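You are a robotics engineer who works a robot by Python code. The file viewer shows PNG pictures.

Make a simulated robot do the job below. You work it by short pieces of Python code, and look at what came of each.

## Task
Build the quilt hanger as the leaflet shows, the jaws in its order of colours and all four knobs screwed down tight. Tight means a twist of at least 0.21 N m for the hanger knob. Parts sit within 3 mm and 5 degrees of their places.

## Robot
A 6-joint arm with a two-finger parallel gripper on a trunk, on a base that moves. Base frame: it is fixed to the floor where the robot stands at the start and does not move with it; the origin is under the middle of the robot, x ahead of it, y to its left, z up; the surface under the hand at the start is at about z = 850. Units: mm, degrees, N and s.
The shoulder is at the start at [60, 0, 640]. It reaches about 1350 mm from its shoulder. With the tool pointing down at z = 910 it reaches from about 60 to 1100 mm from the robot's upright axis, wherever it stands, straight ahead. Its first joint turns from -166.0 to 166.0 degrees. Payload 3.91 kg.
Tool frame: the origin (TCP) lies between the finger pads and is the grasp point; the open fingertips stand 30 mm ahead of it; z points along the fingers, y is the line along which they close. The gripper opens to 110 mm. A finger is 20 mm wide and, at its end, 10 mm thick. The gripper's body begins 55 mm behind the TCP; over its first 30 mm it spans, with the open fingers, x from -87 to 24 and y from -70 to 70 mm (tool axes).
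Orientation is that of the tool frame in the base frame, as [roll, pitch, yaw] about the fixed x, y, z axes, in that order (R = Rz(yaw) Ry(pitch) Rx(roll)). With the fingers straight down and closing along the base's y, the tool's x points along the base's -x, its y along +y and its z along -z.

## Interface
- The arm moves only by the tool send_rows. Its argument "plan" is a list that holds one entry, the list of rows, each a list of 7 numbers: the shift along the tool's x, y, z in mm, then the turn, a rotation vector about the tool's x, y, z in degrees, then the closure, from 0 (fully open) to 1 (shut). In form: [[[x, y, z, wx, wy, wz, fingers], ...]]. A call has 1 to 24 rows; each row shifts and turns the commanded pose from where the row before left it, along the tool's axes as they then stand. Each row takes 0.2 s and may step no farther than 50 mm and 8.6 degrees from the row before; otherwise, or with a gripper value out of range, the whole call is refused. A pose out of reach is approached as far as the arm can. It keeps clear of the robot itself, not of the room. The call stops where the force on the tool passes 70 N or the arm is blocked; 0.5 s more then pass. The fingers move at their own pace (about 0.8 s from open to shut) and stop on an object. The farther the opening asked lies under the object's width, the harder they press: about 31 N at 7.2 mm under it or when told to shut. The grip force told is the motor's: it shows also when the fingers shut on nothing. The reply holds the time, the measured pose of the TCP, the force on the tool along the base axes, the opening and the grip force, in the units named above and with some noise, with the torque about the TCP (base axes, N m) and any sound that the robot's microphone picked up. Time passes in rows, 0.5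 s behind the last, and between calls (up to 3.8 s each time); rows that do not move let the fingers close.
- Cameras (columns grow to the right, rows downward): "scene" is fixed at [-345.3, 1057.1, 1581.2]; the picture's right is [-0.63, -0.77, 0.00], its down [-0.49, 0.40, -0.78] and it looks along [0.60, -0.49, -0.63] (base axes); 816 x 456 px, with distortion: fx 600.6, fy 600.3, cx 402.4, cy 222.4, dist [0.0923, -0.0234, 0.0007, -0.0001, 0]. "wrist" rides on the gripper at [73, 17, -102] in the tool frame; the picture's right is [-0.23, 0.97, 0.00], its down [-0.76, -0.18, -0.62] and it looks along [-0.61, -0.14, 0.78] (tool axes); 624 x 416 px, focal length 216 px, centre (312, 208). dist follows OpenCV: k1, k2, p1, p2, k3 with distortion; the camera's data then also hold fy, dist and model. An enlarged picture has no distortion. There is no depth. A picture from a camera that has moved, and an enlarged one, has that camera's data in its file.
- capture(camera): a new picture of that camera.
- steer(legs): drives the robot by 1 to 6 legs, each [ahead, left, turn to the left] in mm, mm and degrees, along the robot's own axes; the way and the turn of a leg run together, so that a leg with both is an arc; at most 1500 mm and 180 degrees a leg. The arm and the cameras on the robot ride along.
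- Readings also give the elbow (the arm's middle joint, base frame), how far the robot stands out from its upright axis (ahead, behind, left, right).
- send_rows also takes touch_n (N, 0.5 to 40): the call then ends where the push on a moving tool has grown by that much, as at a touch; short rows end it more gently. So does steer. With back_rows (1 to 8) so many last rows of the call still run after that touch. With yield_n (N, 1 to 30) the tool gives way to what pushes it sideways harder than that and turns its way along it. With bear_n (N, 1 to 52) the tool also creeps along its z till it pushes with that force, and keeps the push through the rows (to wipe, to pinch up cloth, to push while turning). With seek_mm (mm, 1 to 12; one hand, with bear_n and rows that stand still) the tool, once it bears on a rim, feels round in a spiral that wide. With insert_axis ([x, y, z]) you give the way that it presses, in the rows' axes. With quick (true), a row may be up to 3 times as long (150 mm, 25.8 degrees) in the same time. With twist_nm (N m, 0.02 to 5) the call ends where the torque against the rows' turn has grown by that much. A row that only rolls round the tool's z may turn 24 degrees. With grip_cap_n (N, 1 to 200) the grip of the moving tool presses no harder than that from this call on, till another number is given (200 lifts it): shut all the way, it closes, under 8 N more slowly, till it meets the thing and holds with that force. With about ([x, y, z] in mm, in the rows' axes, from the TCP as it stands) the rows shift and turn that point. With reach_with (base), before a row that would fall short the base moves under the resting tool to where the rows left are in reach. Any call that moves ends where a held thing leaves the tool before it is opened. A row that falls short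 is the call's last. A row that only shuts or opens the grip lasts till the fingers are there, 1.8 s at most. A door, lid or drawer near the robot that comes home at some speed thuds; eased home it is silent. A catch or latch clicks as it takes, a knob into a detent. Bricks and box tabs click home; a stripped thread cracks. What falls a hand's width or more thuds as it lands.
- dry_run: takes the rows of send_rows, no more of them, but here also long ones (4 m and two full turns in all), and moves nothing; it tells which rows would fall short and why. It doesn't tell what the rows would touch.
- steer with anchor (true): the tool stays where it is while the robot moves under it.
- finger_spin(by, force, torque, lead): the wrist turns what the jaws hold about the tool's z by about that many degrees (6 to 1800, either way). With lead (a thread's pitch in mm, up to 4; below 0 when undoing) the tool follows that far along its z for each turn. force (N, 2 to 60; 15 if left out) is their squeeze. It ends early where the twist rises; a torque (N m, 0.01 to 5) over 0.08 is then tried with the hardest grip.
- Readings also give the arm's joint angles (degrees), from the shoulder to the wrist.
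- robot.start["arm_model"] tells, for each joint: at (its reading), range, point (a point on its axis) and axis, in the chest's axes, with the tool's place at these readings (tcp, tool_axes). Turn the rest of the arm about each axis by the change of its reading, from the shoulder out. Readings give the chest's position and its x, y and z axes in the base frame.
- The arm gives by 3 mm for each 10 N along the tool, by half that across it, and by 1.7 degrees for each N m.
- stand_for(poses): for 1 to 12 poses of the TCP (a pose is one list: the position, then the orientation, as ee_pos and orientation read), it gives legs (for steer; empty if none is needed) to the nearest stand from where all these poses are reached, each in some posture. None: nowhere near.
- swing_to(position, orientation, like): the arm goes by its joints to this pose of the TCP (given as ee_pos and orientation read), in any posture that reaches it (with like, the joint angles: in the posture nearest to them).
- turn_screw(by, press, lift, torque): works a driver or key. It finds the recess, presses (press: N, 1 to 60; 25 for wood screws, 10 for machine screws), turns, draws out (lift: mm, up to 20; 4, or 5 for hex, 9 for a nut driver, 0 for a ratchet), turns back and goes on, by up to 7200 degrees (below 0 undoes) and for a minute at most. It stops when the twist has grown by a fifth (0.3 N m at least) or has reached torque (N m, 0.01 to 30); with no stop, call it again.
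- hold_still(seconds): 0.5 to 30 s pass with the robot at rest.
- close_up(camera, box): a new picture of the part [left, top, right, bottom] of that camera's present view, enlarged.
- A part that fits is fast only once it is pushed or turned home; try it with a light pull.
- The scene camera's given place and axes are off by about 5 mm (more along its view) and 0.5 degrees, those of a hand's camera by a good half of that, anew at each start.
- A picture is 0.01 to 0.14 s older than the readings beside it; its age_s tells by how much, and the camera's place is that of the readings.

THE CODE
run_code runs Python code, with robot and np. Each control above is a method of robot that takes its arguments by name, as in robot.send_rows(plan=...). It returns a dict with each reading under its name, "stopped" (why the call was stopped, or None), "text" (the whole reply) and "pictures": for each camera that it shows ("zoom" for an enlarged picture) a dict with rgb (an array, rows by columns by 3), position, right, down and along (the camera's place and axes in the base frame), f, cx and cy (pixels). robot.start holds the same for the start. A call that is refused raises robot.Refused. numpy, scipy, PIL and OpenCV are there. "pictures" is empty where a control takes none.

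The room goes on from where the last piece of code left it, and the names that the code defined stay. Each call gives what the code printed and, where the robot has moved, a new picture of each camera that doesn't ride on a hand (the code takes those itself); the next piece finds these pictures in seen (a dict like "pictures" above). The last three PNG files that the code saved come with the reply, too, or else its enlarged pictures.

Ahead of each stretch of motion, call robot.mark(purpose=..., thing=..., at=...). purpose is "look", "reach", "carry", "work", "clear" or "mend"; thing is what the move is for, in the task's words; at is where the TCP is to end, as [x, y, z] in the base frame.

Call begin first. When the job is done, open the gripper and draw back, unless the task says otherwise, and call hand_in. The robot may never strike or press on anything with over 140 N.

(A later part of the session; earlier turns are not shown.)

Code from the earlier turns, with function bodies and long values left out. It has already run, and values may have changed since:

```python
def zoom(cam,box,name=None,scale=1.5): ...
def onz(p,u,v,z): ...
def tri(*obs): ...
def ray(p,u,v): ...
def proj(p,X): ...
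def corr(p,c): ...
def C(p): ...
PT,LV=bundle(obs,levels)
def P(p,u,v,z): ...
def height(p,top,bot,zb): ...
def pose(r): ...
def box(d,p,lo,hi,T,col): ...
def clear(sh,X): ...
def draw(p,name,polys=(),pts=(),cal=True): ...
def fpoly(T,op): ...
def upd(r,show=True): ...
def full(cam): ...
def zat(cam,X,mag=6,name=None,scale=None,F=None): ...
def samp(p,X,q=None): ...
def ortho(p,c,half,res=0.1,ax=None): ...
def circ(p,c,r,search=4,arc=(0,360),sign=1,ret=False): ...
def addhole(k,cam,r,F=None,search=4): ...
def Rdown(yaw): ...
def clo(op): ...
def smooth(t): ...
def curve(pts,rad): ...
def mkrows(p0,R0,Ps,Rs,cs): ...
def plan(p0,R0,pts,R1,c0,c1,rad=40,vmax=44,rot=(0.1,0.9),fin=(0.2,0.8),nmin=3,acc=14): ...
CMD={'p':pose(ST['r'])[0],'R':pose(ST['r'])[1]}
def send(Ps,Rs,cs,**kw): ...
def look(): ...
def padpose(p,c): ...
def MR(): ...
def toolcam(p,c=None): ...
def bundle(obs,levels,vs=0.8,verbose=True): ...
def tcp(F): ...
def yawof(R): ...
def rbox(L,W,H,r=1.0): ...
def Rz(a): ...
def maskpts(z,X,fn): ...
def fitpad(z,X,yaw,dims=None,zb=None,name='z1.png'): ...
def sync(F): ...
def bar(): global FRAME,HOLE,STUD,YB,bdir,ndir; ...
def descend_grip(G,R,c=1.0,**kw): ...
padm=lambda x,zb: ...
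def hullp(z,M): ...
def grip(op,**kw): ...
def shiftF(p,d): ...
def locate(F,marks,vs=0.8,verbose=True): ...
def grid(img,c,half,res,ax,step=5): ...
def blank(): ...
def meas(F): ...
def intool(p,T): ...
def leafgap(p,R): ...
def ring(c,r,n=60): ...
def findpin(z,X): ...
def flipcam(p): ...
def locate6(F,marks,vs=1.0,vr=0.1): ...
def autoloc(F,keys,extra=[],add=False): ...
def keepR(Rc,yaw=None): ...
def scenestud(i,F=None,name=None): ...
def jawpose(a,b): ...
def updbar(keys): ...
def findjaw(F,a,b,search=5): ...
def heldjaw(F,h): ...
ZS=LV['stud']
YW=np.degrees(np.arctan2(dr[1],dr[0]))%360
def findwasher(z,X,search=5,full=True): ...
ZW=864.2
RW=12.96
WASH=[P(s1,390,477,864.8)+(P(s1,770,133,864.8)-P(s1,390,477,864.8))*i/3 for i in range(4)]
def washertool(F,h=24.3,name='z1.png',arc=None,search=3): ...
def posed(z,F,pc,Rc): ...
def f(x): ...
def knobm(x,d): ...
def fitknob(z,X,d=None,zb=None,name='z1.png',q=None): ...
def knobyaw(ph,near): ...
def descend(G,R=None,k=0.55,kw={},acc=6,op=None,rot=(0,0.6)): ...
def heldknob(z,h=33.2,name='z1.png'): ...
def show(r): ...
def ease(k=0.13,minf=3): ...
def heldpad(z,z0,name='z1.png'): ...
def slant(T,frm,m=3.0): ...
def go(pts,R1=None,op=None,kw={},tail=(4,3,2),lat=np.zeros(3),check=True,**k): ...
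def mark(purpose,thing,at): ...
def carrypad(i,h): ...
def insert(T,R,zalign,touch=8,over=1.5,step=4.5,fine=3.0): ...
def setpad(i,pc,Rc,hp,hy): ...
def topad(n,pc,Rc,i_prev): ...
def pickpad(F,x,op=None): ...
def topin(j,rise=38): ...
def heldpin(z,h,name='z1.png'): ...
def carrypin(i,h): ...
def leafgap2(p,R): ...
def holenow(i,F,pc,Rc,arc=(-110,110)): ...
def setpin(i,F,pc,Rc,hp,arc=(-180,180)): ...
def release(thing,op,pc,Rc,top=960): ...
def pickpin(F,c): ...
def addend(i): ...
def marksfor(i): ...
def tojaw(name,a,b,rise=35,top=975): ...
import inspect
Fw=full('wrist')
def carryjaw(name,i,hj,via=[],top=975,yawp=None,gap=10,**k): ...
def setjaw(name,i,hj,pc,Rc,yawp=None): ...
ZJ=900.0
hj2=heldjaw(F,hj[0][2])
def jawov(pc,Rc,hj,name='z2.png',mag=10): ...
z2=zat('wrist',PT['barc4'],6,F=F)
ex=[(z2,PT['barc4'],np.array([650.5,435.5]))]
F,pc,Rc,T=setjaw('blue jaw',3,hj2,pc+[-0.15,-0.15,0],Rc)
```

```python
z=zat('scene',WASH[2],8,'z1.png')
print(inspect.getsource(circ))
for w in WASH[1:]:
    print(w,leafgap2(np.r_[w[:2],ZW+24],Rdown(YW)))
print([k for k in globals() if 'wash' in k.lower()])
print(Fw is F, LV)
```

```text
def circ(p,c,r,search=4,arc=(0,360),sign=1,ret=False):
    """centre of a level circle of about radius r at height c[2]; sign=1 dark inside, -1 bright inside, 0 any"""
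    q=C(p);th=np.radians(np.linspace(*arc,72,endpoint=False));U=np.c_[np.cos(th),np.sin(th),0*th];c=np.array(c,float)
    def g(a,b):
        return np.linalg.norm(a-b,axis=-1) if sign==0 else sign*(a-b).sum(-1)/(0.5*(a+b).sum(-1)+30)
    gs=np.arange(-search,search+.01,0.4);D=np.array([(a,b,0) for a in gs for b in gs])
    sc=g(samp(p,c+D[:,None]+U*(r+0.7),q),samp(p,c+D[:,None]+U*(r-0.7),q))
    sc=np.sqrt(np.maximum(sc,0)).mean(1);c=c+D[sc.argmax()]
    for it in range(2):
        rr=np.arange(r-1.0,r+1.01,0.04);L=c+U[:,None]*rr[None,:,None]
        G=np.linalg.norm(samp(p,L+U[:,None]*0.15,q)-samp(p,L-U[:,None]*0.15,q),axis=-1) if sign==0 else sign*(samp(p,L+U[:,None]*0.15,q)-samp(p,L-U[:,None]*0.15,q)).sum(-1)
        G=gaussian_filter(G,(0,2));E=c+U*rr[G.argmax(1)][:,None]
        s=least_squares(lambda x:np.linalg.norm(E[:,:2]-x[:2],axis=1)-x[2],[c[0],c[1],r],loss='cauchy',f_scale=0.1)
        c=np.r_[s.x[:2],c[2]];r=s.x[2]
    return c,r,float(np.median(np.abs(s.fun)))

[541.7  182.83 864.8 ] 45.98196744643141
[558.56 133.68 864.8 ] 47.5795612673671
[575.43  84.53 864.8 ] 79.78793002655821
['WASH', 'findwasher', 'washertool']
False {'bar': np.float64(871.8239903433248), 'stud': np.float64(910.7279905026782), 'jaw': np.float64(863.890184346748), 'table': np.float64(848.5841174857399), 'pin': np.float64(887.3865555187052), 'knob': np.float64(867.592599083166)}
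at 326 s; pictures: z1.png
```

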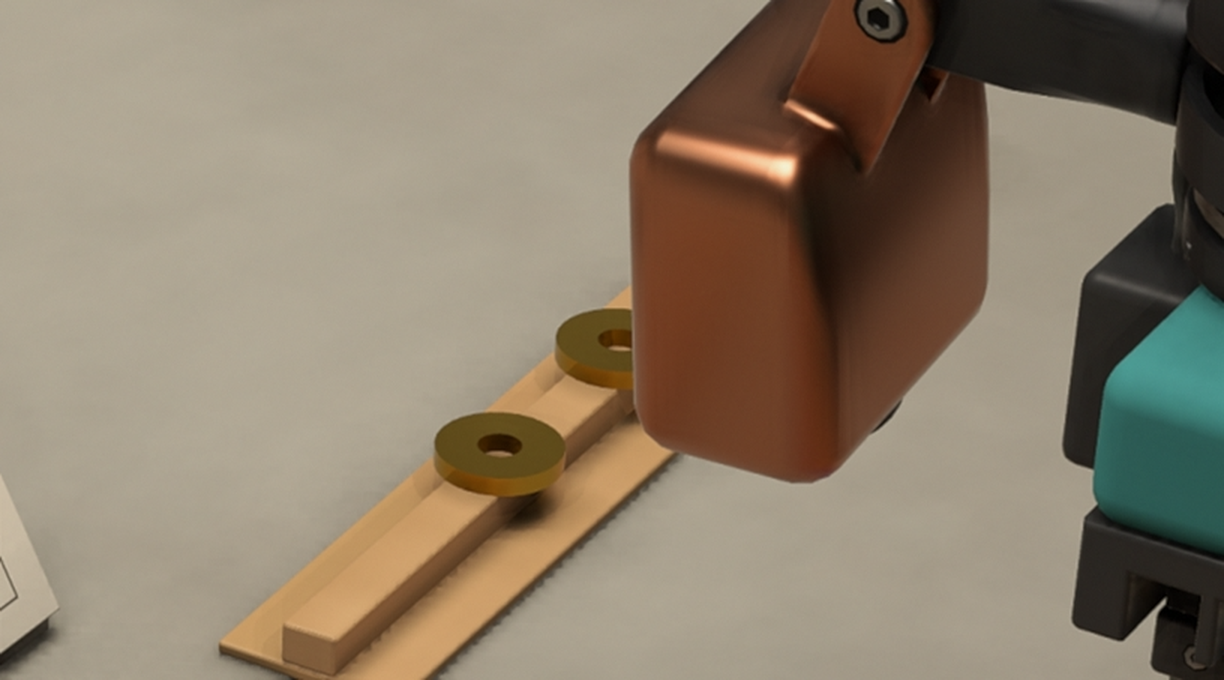

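```python
c=circ(z,np.r_[WASH[1][:2],ZW],RW,5,sign=0);print(c)
def towasher(j,X0=None,top=970,**k):
    X0=np.r_[WASH[j][:2],ZW] if X0 is None else X0;p=CMD['p'];H=np.r_[X0[:2],ZW+48]
    mark('reach','washer',np.r_[X0[:2],ZW+24.3])
    go([np.r_[p[:2],top],np.r_[X0[:2],top],H],Rdown(YW),op=42,rad=[(25,40),(60,40)],**{'fin':(0.35,0.8),'rot':(0.15,0.85),'acc':13,**k})
    F=look();print(tcp(F)[0]-CMD['p'])
    zz=zat('wrist',X0,4,'z1.png',F=F);X,rr=findwasher(zz,X0,6);print(X-X0);return F,X
release('blue jaw',66,pc,Rc)
F,X=towasher(1,c[0] if c[2]<0.15 else None)
addend(3)
zat('scene',np.r_[STUD[3][:2],ZJ],8,'z2.png')
```

```text
(array([544.65, 178.93, 864.2 ]), np.float64(12.927671841900626), 0.04817813053906317)
t 327.6 pos [303.8, 221.7, 920.4] ori [179.9, 0.0, -161.7] F [0.5, -1.0, -0.4] T [0.0, 0.0, 0.0] op 65.9 gf 0.0 stop: None
  rows 1 meas-cmd [ 0.01  1.29 -0.06] [-0.17 -0.04  0.02]
   ['mean force: [-0.13, -0.59, 0.39]', "joints allow a turn about the tool's z of: [200.0, -140.0]"]
  leaflet gap 57 rows 23
t 332.6 pos [545.6, 180.7, 908.6] ori [-179.9, -0.2, -72.0] F [0.3, -0.5, -0.6] T [0.02, 0.01, 0.02] op 42.0 gf 0.2 stop: None
  rows 23 meas-cmd [ 0.95  1.77 -3.6 ] [-0.16 -0.16 -0.31]
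   ["joints allow a turn about the tool's z of: [290.0, -50.0]"]
  mount [  74.65   17.44 -103.87] [-0.27 -0.1  -0.08]
[ 0.66  0.08 -1.99]
washer (array([543.43, 180.33, 864.2 ]), np.float64(13.009617369080267), 0.03232018965232797) (array([543.43, 180.32, 864.2 ]), np.float64(4.459487084118318), 0.011265759252394147)
[-1.21  1.4   0.  ]
end4 [ 0.82 -0.01  0.  ] 4.75152219818118 0.0418386824631769
at 333 s; pictures: scene, z1.png, z2.png
```

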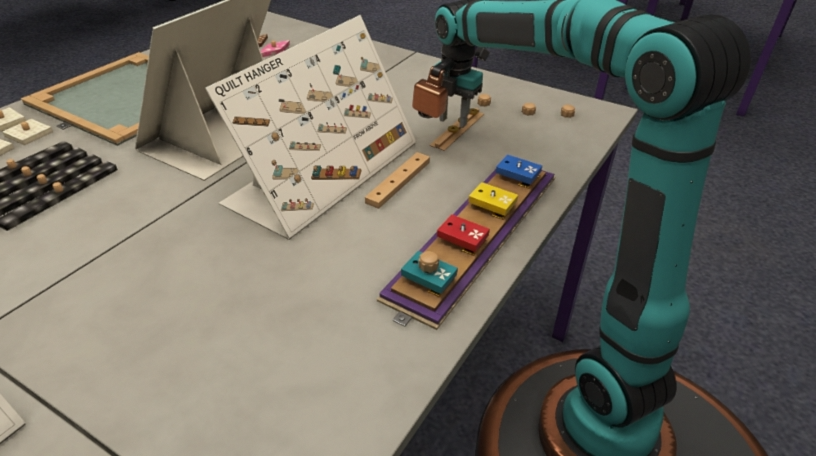

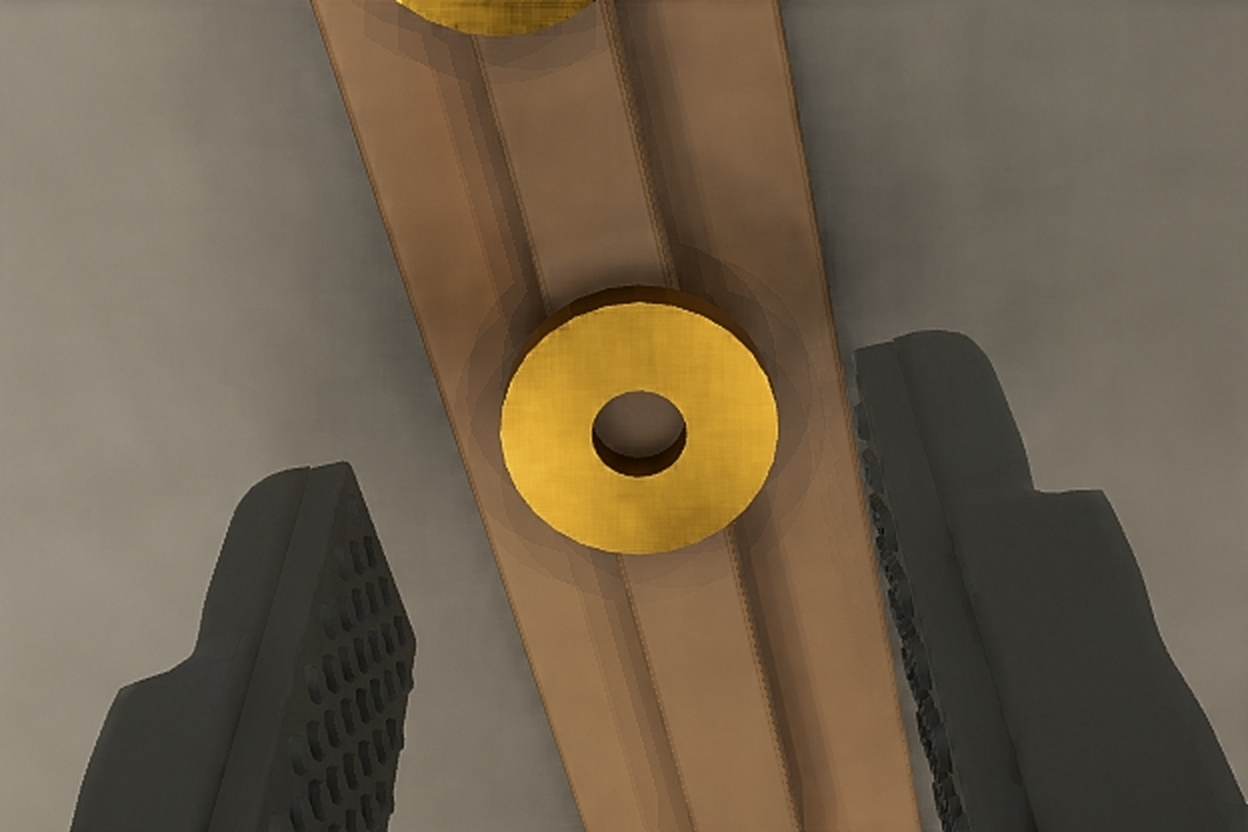

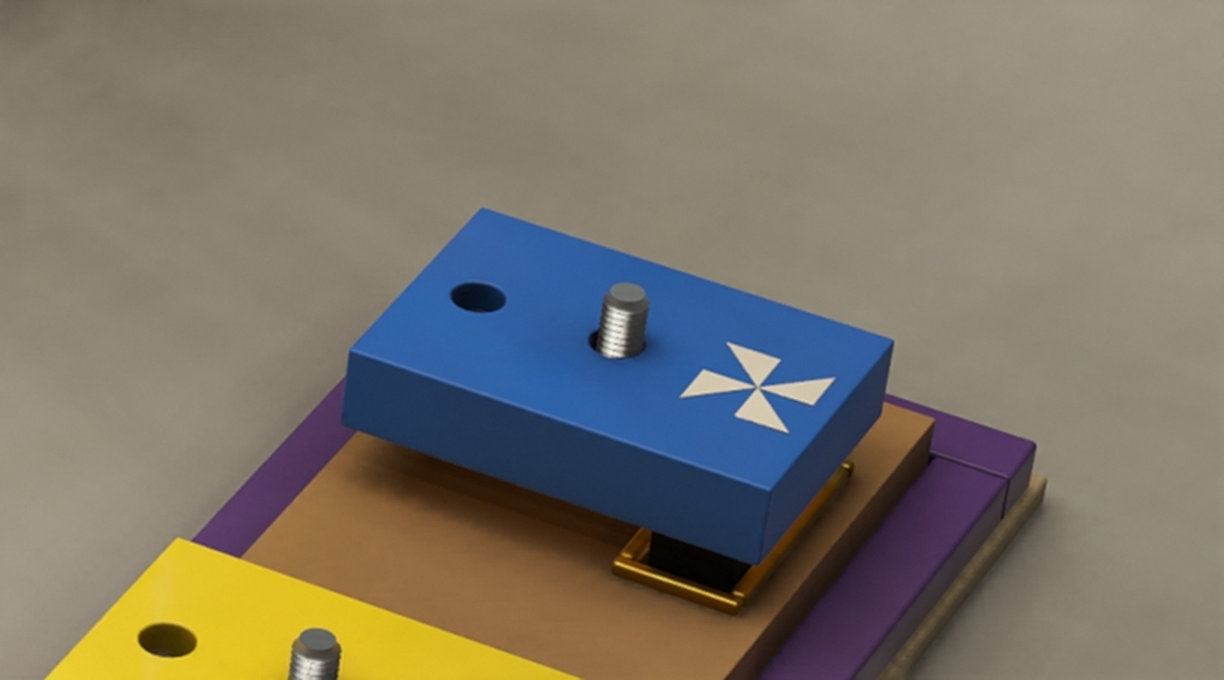

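```python
updbar(['stud2top','stud3top','stud4top'])
for i in(1,2,3): addend(i)
def washsize(F,X):
    zz=zat('wrist',X,5,F=F);c,rr,e=circ(zz,X,RW,1,sign=-1);cam=C(zz)['position'];Xt=cam+(c-cam)*RW/rr;print('by size',Xt,rr,e);return Xt
Xt=washsize(F,X)
z=zat('wrist',np.r_[WASH[2][:2],ZW],4,F=F);c2=circ(z,np.r_[WASH[2][:2],ZW]+[1.7,-2.5,0],RW,4,sign=-1);print(c2)
sync(F);G=Xt+[0,0,24.3]
mark('reach','washer',G)
r=descend(G,Rdown(YW),kw=dict(touch_n=3))
F=look();print(meas(F)[0]-G)
print(washertool(F,24.3))
```

```text
stud2top [-0.05  0.05] 2.96 0.036 True
    stud3top [-0.04  0.11] 2.94 0.036 True
    stud4top [-0.    0.09] 2.99 0.034 True
  bar [-0.06  0.08  0.01] [-0.01  0.02  0.01 -0.03 -0.    0.01]
end2 [-0.45  0.96  0.  ] 4.8000703312856245 0.035358221639246956
end3 [ 0.06 -0.37  0.  ] 4.747272212845781 0.039479467299237125
end4 [0.74 0.01 0.  ] 4.760461718905599 0.039720861263496055
by size [543.46 180.03 864.77] 13.010600576303156 0.03642392997501709
(array([559.14, 132.69, 864.2 ]), np.float64(12.97921378281158), 0.026119560524185736)
t 334.1 pos [544.6, 181.2, 888.1] ori [-179.8, 0.0, -71.6] F [0.2, -0.5, 0.7] T [0.01, 0.0, -0.02] op 42.0 gf 0.1 stop: None
  rows 4 meas-cmd [ 1.14  1.17 -0.97] [ 0.06 -0.19  0.09]
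   ["joints allow a turn about the tool's z of: [290.0, -50.0]"]
  mount [  74.32   17.93 -103.96] [-0.16 -0.1  -0.05]
[0.74 0.22 0.16]
washer in tool [-0.3  -0.16 24.3 ] 4.44 0.004 outer [-0.31 -0.16 24.3 ] 12.95 0.009 -> by size [-0.39 -0.18 24.44]
(array([-0.3 , -0.16, 24.3 ]), array([-0.39, -0.18, 24.44]))
at 334 s; pictures: scene, z1.png
```

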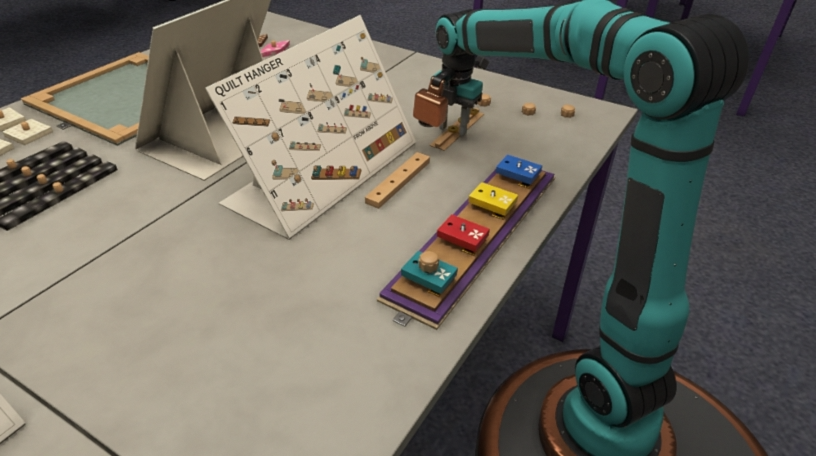

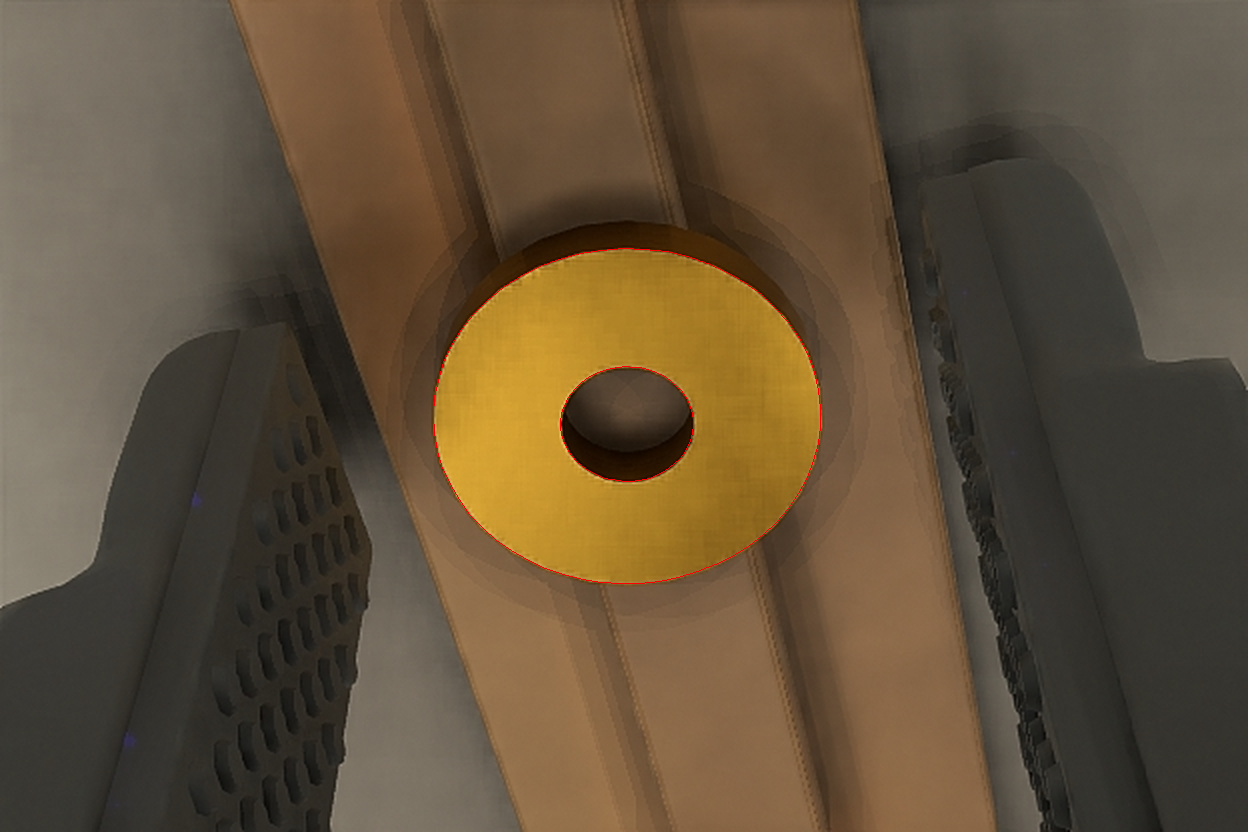

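```python
r=grip(18)
F=look();hw=washertool(F,24.4,arc=(-60,35));print(hw)
```

```text
t 334.6 pos [544.1, 180.8, 887.8] ori [-179.9, 0.1, -71.6] F [1.0, 0.5, 0.0] T [-0.04, -0.04, 0.0] op 25.0 gf 21.5 stop: None
  rows 1 meas-cmd [ 0.64  0.77 -1.27] [ 0.13 -0.06  0.09]
   ['mean force: [0.07, 0.16, -0.14]', "joints allow a turn about the tool's z of: [290.0, -50.0]"]
  mount [  74.17   18.02 -104.06] [-0.1  -0.04 -0.05]
washer in tool [-0.62 -0.25 24.4 ] 4.45 0.009 outer [-0.51 -0.31 24.4 ] 12.89 0.037 -> by size [-1.04 -0.35 25.12]
(array([-0.62, -0.25, 24.4 ]), array([-1.04, -0.35, 25.12]))
at 335 s; pictures: scene, z1.png
```

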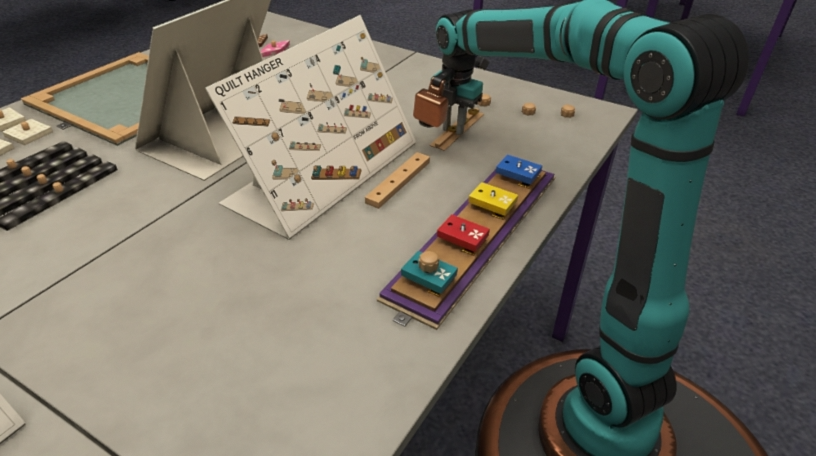

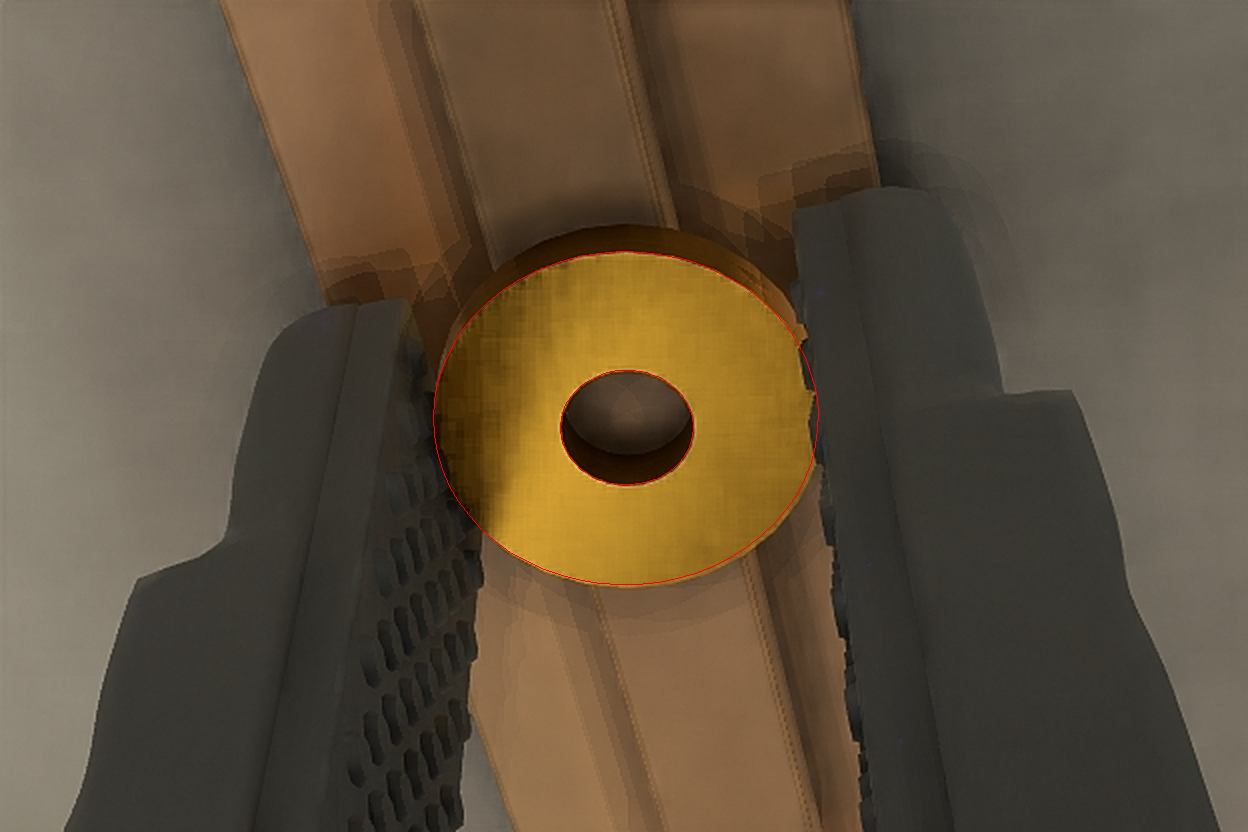

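```python
def carryto(name,i,hx,hz,zend,top=972,yawp=None,**k):
    R=Rdown(YB if yawp is None else yawp);T=STUD[i]-R@np.r_[hx[:2],0];T[2]=zend
    p=CMD['p'];a=slant(T,p,2.5);H=np.r_[(T-a)[:2],hz]
    mark('carry',name,T)
    go([np.r_[p[:2],top],np.r_[H[:2],top],H],R,rad=[(60,50),(50,12)],lat=1.2*a,**{'rot':(0.12,0.9),'acc':13,**k})
    F=look();return F,T
F,T=carryto('washer',1,hw[0],ZS+40,ZJ+33)
pc,Rc=autoloc(F,['stud2top','stud3top','stud4top','end1','end2','end3'])
print(pc,pc-CMD['p'],T,yawof(Rc))
hw=washertool(F,24.4,arc=(-60,35));print(hw)
zat('scene',np.r_[STUD[1][:2],ZS+10],8,'z2.png')
```

```text
leaflet gap 49 rows 21
t 339.2 pos [231.4, 449.9, 949.9] ori [-179.7, 0.1, -161.8] F [0.1, 0.2, -0.2] T [0.02, -0.03, 0.0] op 24.8 gf 30.6 stop: None
  rows 21 meas-cmd [-0.41  1.17 -0.83] [-0.25 -0.19 -0.01]
   ["joints allow a turn about the tool's z of: [160.0, -180.0]"]
  mount [  74.46   17.06 -101.62] [-0.17 -0.07  0.  ]
    stud2top [-1.22  3.58] 2.6 0.263 False
    stud3top [-1.34  1.64] 2.96 0.007 True
    stud4top [-1.51  2.5 ] 2.95 0.031 True
    end1 [-1.11  0.29] 4.8 0.083 True
    end2 [ 2.79 -3.7 ] 4.96 0.515 False
    end3 [-1.31  1.45] 4.8 0.039 True
  locate [ 0.67 -0.71  0.77 -0.04 -0.01 -0.06] res [-0.5  0.6 -0.2 -0.  -0.1  0.1  0.9 -0.7]
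[230.73 448.72 950.03] [-1.08 -0.01 -0.7 ] [228.41 449.7  933.  ] 198.170329377331
washer in tool [-0.75 -0.26 24.4 ] 4.46 0.045 outer [-1.38 -0.13 24.4 ] 13.19 0.124 -> by size [ 0.52  0.04 22.25]
(array([-0.75, -0.26, 24.4 ]), array([ 0.52,  0.04, 22.25]))
at 339 s; pictures: scene, z1.png, z2.png
```

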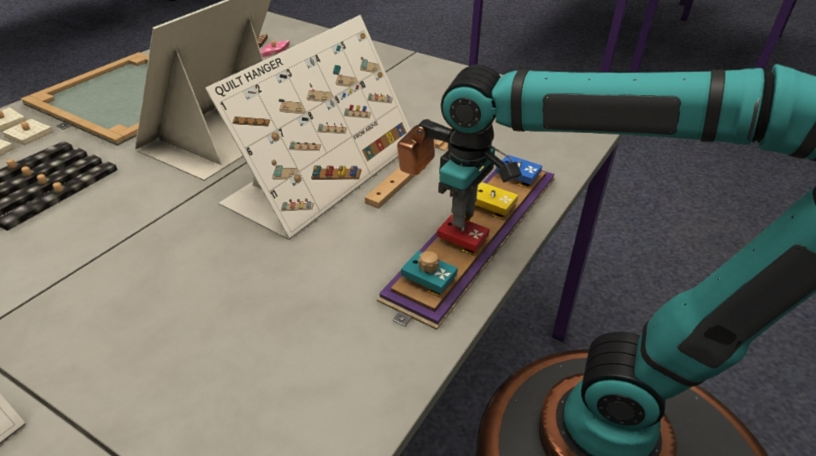

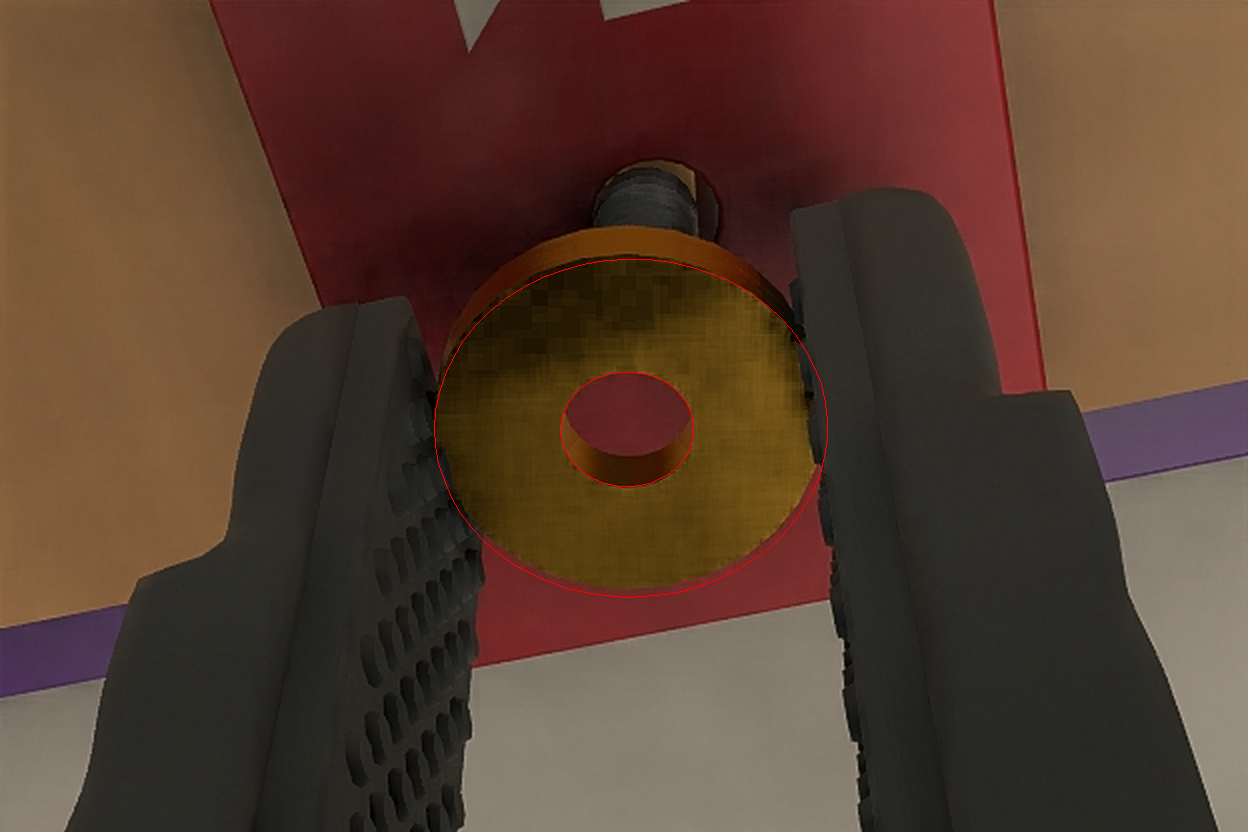

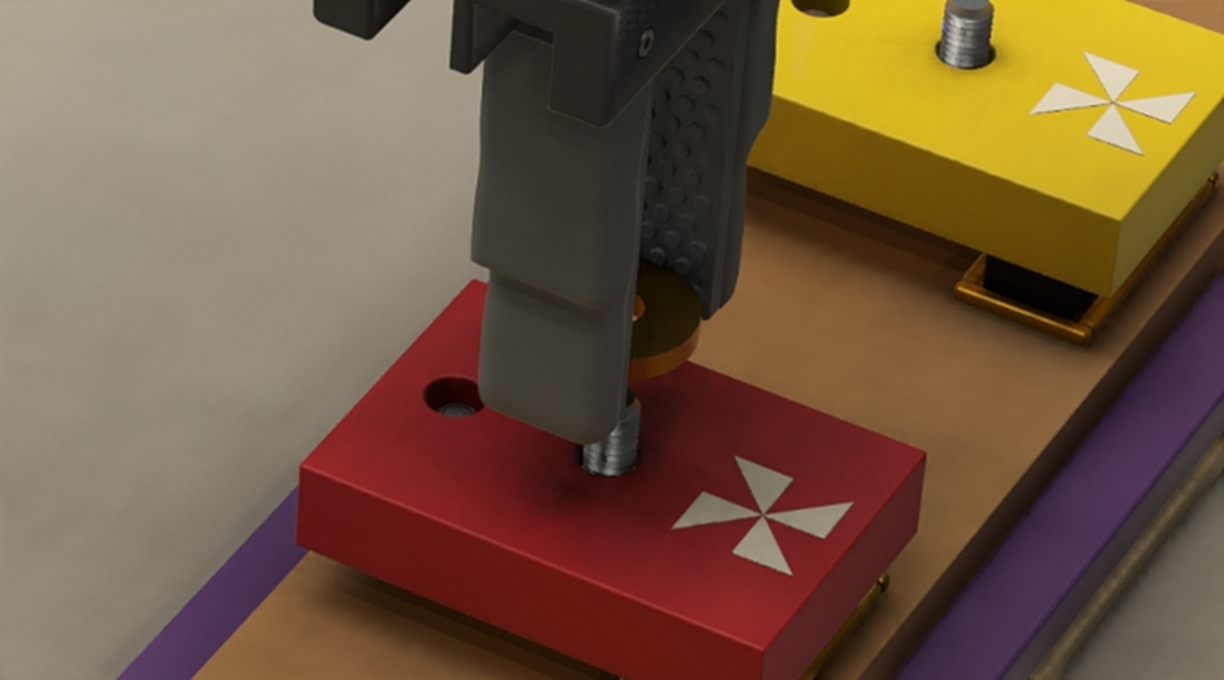

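```python
def setwasher(i,hw,pc,Rc,keys):
    CMD['p'],CMD['R']=pc.copy(),Rc
    R=keepR(Rc,YB);T=STUD[i]-R@(hw+[0,0,3]);T[2]=ZJ+33.2
    mark('carry','washer',T)
    r=insert(T,R,ZS+hw[2]+4+2.5,touch=4,over=0,step=3.0,fine=2.5);print(T)
    F=look();pc,Rc=autoloc(F,keys);print(pc,pc-T,r['stopped'])
    zat('wrist',STUD[i]*[1,1,0]+[0,0,ZS],5,'z1.png',F=F);zat('scene',np.r_[STUD[i][:2],ZS],10,'z2.png');return F,pc,Rc,T
F,pc,Rc,T=setwasher(1,np.array([-0.72,-0.25,24.4]),pc,Rc,['stud2top','stud3top','stud4top','end1','end3'])
```

```text
t 341.0 pos [229.2, 450.7, 933.6] ori [-179.7, 0.0, -161.8] F [0.1, 0.1, -0.2] T [-0.02, 0.0, 0.03] op 24.8 gf 30.3 stop: None
  rows 7 meas-cmd [0.99 0.91 0.4 ] [-0.02  0.13 -0.01]
   ["joints allow a turn about the tool's z of: [160.0, -180.0]"]
[228.21 449.79 933.2 ]
  mount [  73.62   16.3  -103.49] [-0.23 -0.18  0.01]
    stud2top [1.25 0.26] 3.03 0.02 True
    stud3top [ 1.57 -0.77] 2.99 0.009 True
    stud4top [-2.27  2.27] 2.69 0.278 False
    end1 [1.24 1.6 ] 4.82 0.096 False
    end3 [ 1.82 -0.73] 4.86 0.039 True
  locate [-0.48 -0.22 -1.03  0.01  0.05  0.01] res [-0.1 -0.  -0.4  0.4  0.6 -0.6]
[228.44 449.88 933.85] [0.23 0.09 0.65] None
at 341 s; pictures: scene, z1.png, z2.png
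```

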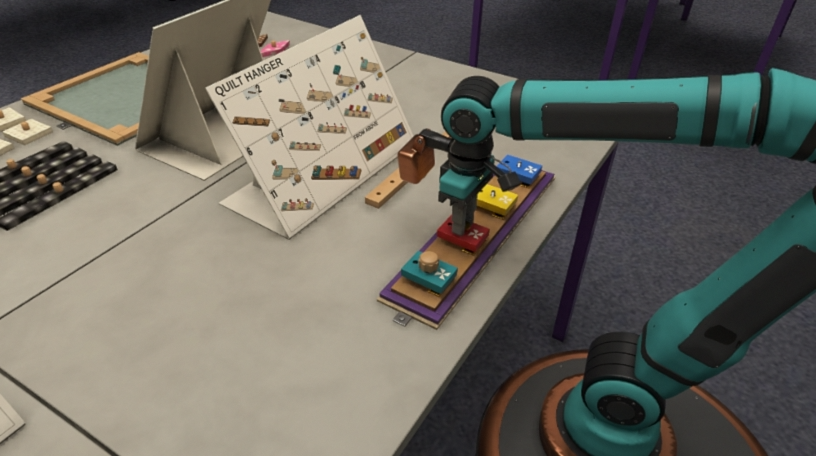

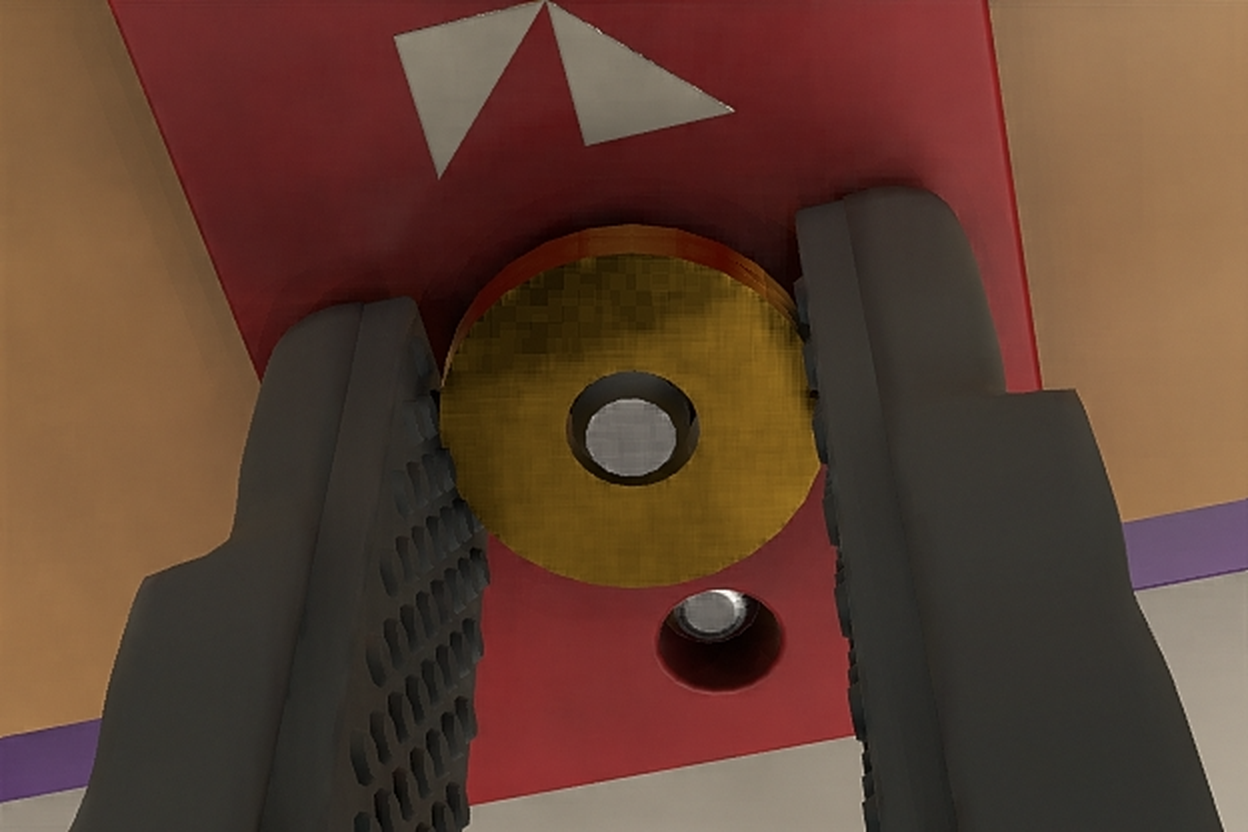

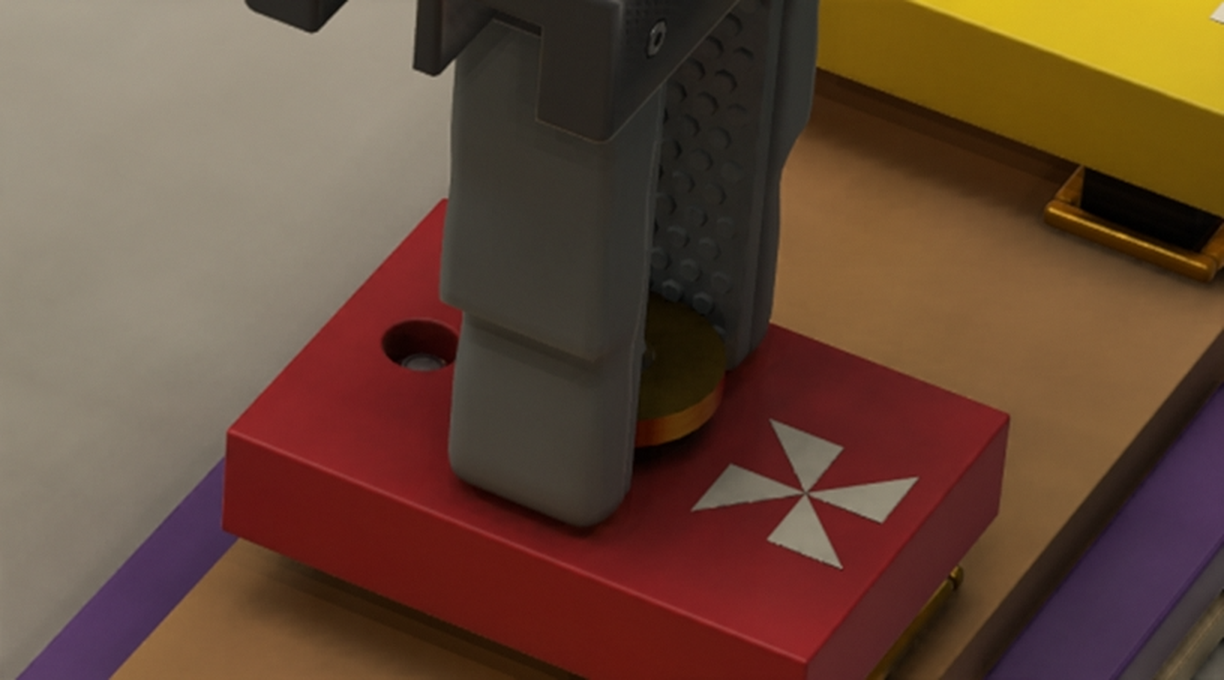

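```python
release('washer',42,pc,Rc)
F=look();hw_=washertool(F,pc[2]-904,name='z2.png',arc=(-60,35));print(hw_,pc[2]-hw_[1][2])
F,X=towasher(2,np.array([559.6,131.6,ZW]),fin=(0,0.1),rot=(0.12,0.85))
Xt=washsize(F,X)
zat('scene',np.r_[STUD[1][:2],ZJ],8,'z2.png')
```

```text
t 341.5 pos [228.6, 451.6, 933.3] ori [-179.7, 0.0, -161.8] F [0.5, 0.9, 0.2] T [0.03, -0.01, 0.0] op 41.6 gf 0.1 stop: None
  rows 1 meas-cmd [ 0.16  1.72 -0.55] [-0.12  0.05 -0.04]
   ['mean force: [0.14, -0.33, -0.41]', "joints allow a turn about the tool's z of: [160.0, -180.0]"]
  mount [  73.87   15.22 -103.88] [-0.25 -0.13  0.  ]
washer in tool [-1.17 -0.2  29.85] 4.45 0.05 outer [-1.1  -0.21 29.85] 12.94 0.033 -> by size [-1.28 -0.23 30.04]
(array([-1.17, -0.2 , 29.85]), array([-1.28, -0.23, 30.04])) 903.8084162033992
  leaflet gap 59 rows 22
t 346.7 pos [560.2, 133.1, 908.8] ori [-179.5, 0.3, -71.8] F [0.2, -0.4, -0.2] T [0.01, 0.01, -0.03] op 41.6 gf 0.0 stop: None
  rows 22 meas-cmd [ 0.6  1.5 -3.4] [ 0.44 -0.38 -0.11]
   ["joints allow a turn about the tool's z of: [290.0, -50.0]"]
  mount [  73.17   16.9  -105.04] [-0.3  -0.09  0.09]
[ 0.54  1.35 -0.65]
washer (array([559.36, 134.79, 864.2 ]), np.float64(13.090684300683701), 0.03378359828656219) (array([559.35, 134.79, 864.2 ]), np.float64(4.4817269069797945), 0.02795051971194562)
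[-0.24  3.19  0.  ]
by size [559.41 134.06 865.59] 13.083397031015032 0.03360715659071456
at 347 s; pictures: scene, z1.png, z2.png
```

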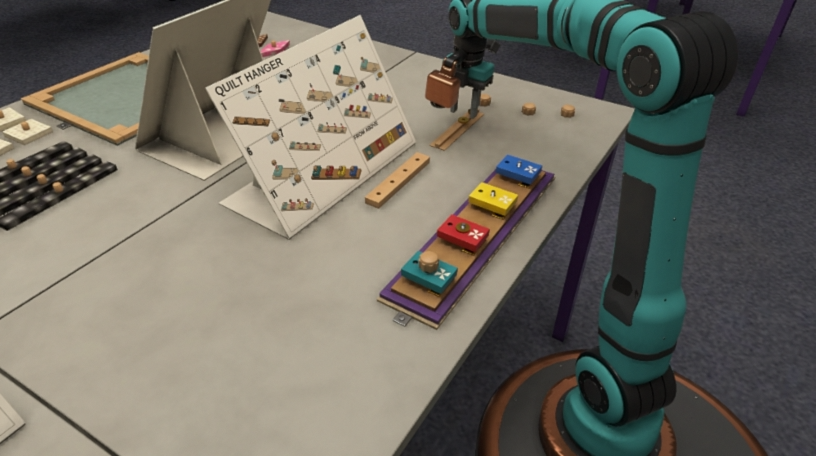

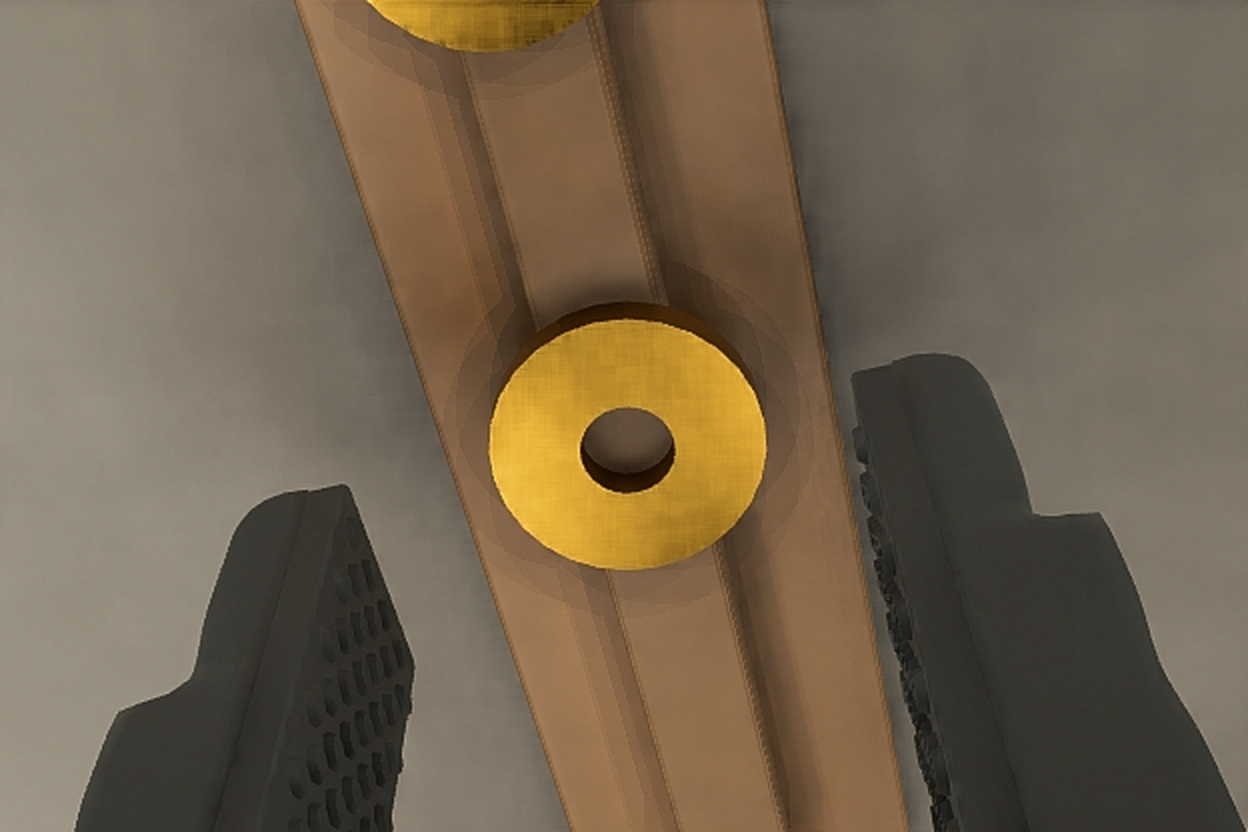

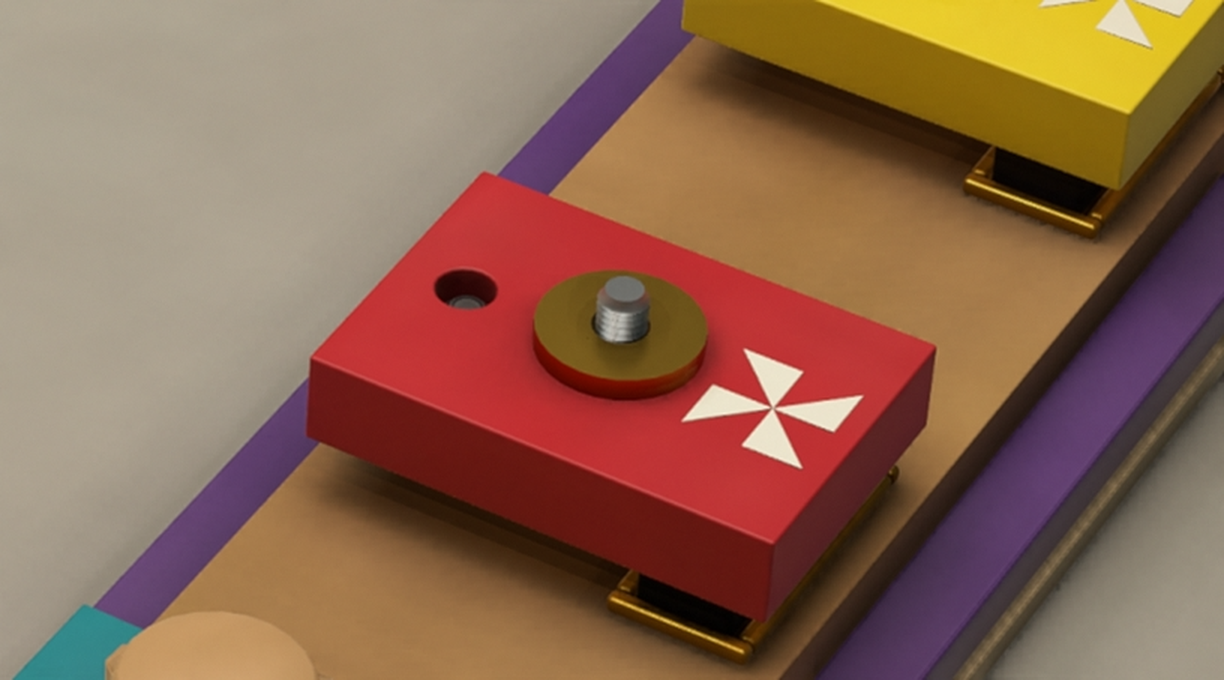

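```python
z=zat('wrist',np.r_[WASH[3][:2],ZW],4,F=F);c3=circ(z,np.r_[WASH[3][:2],ZW]+[0,2,0],RW,5,sign=-1);print(c3)
sync(F);G=Xt+[0,0,24.3]
mark('reach','washer',G)
r=descend(G,Rdown(YW),kw=dict(touch_n=3))
F=look();print(meas(F)[0]-G)
hw=washertool(F,24.3);print(hw)
```

```text
(array([575.09,  86.85, 864.2 ]), np.float64(13.050426562057998), 0.028682329442425214)
t 348.4 pos [559.0, 134.2, 886.8] ori [179.9, 0.1, -71.2] F [-0.5, 0.2, -1.0] T [-0.03, 0.0, 0.02] op 41.6 gf 0.0 stop: None
  rows 4 meas-cmd [-0.41  0.14 -3.09] [0.06 0.13 0.49]
   ["joints allow a turn about the tool's z of: [290.0, -50.0]"]
  mount [  74.6    16.03 -104.7 ] [-0.14  0.02  0.11]
[ 0.64 -0.71 -1.58]
washer in tool [-0.11  0.52 24.3 ] 4.45 0.006 outer [-0.12  0.51 24.3 ] 12.97 0.028 -> by size [-0.07  0.53 24.23]
(array([-0.11,  0.52, 24.3 ]), array([-0.07,  0.53, 24.23]))
at 348 s; pictures: scene, z1.png
```

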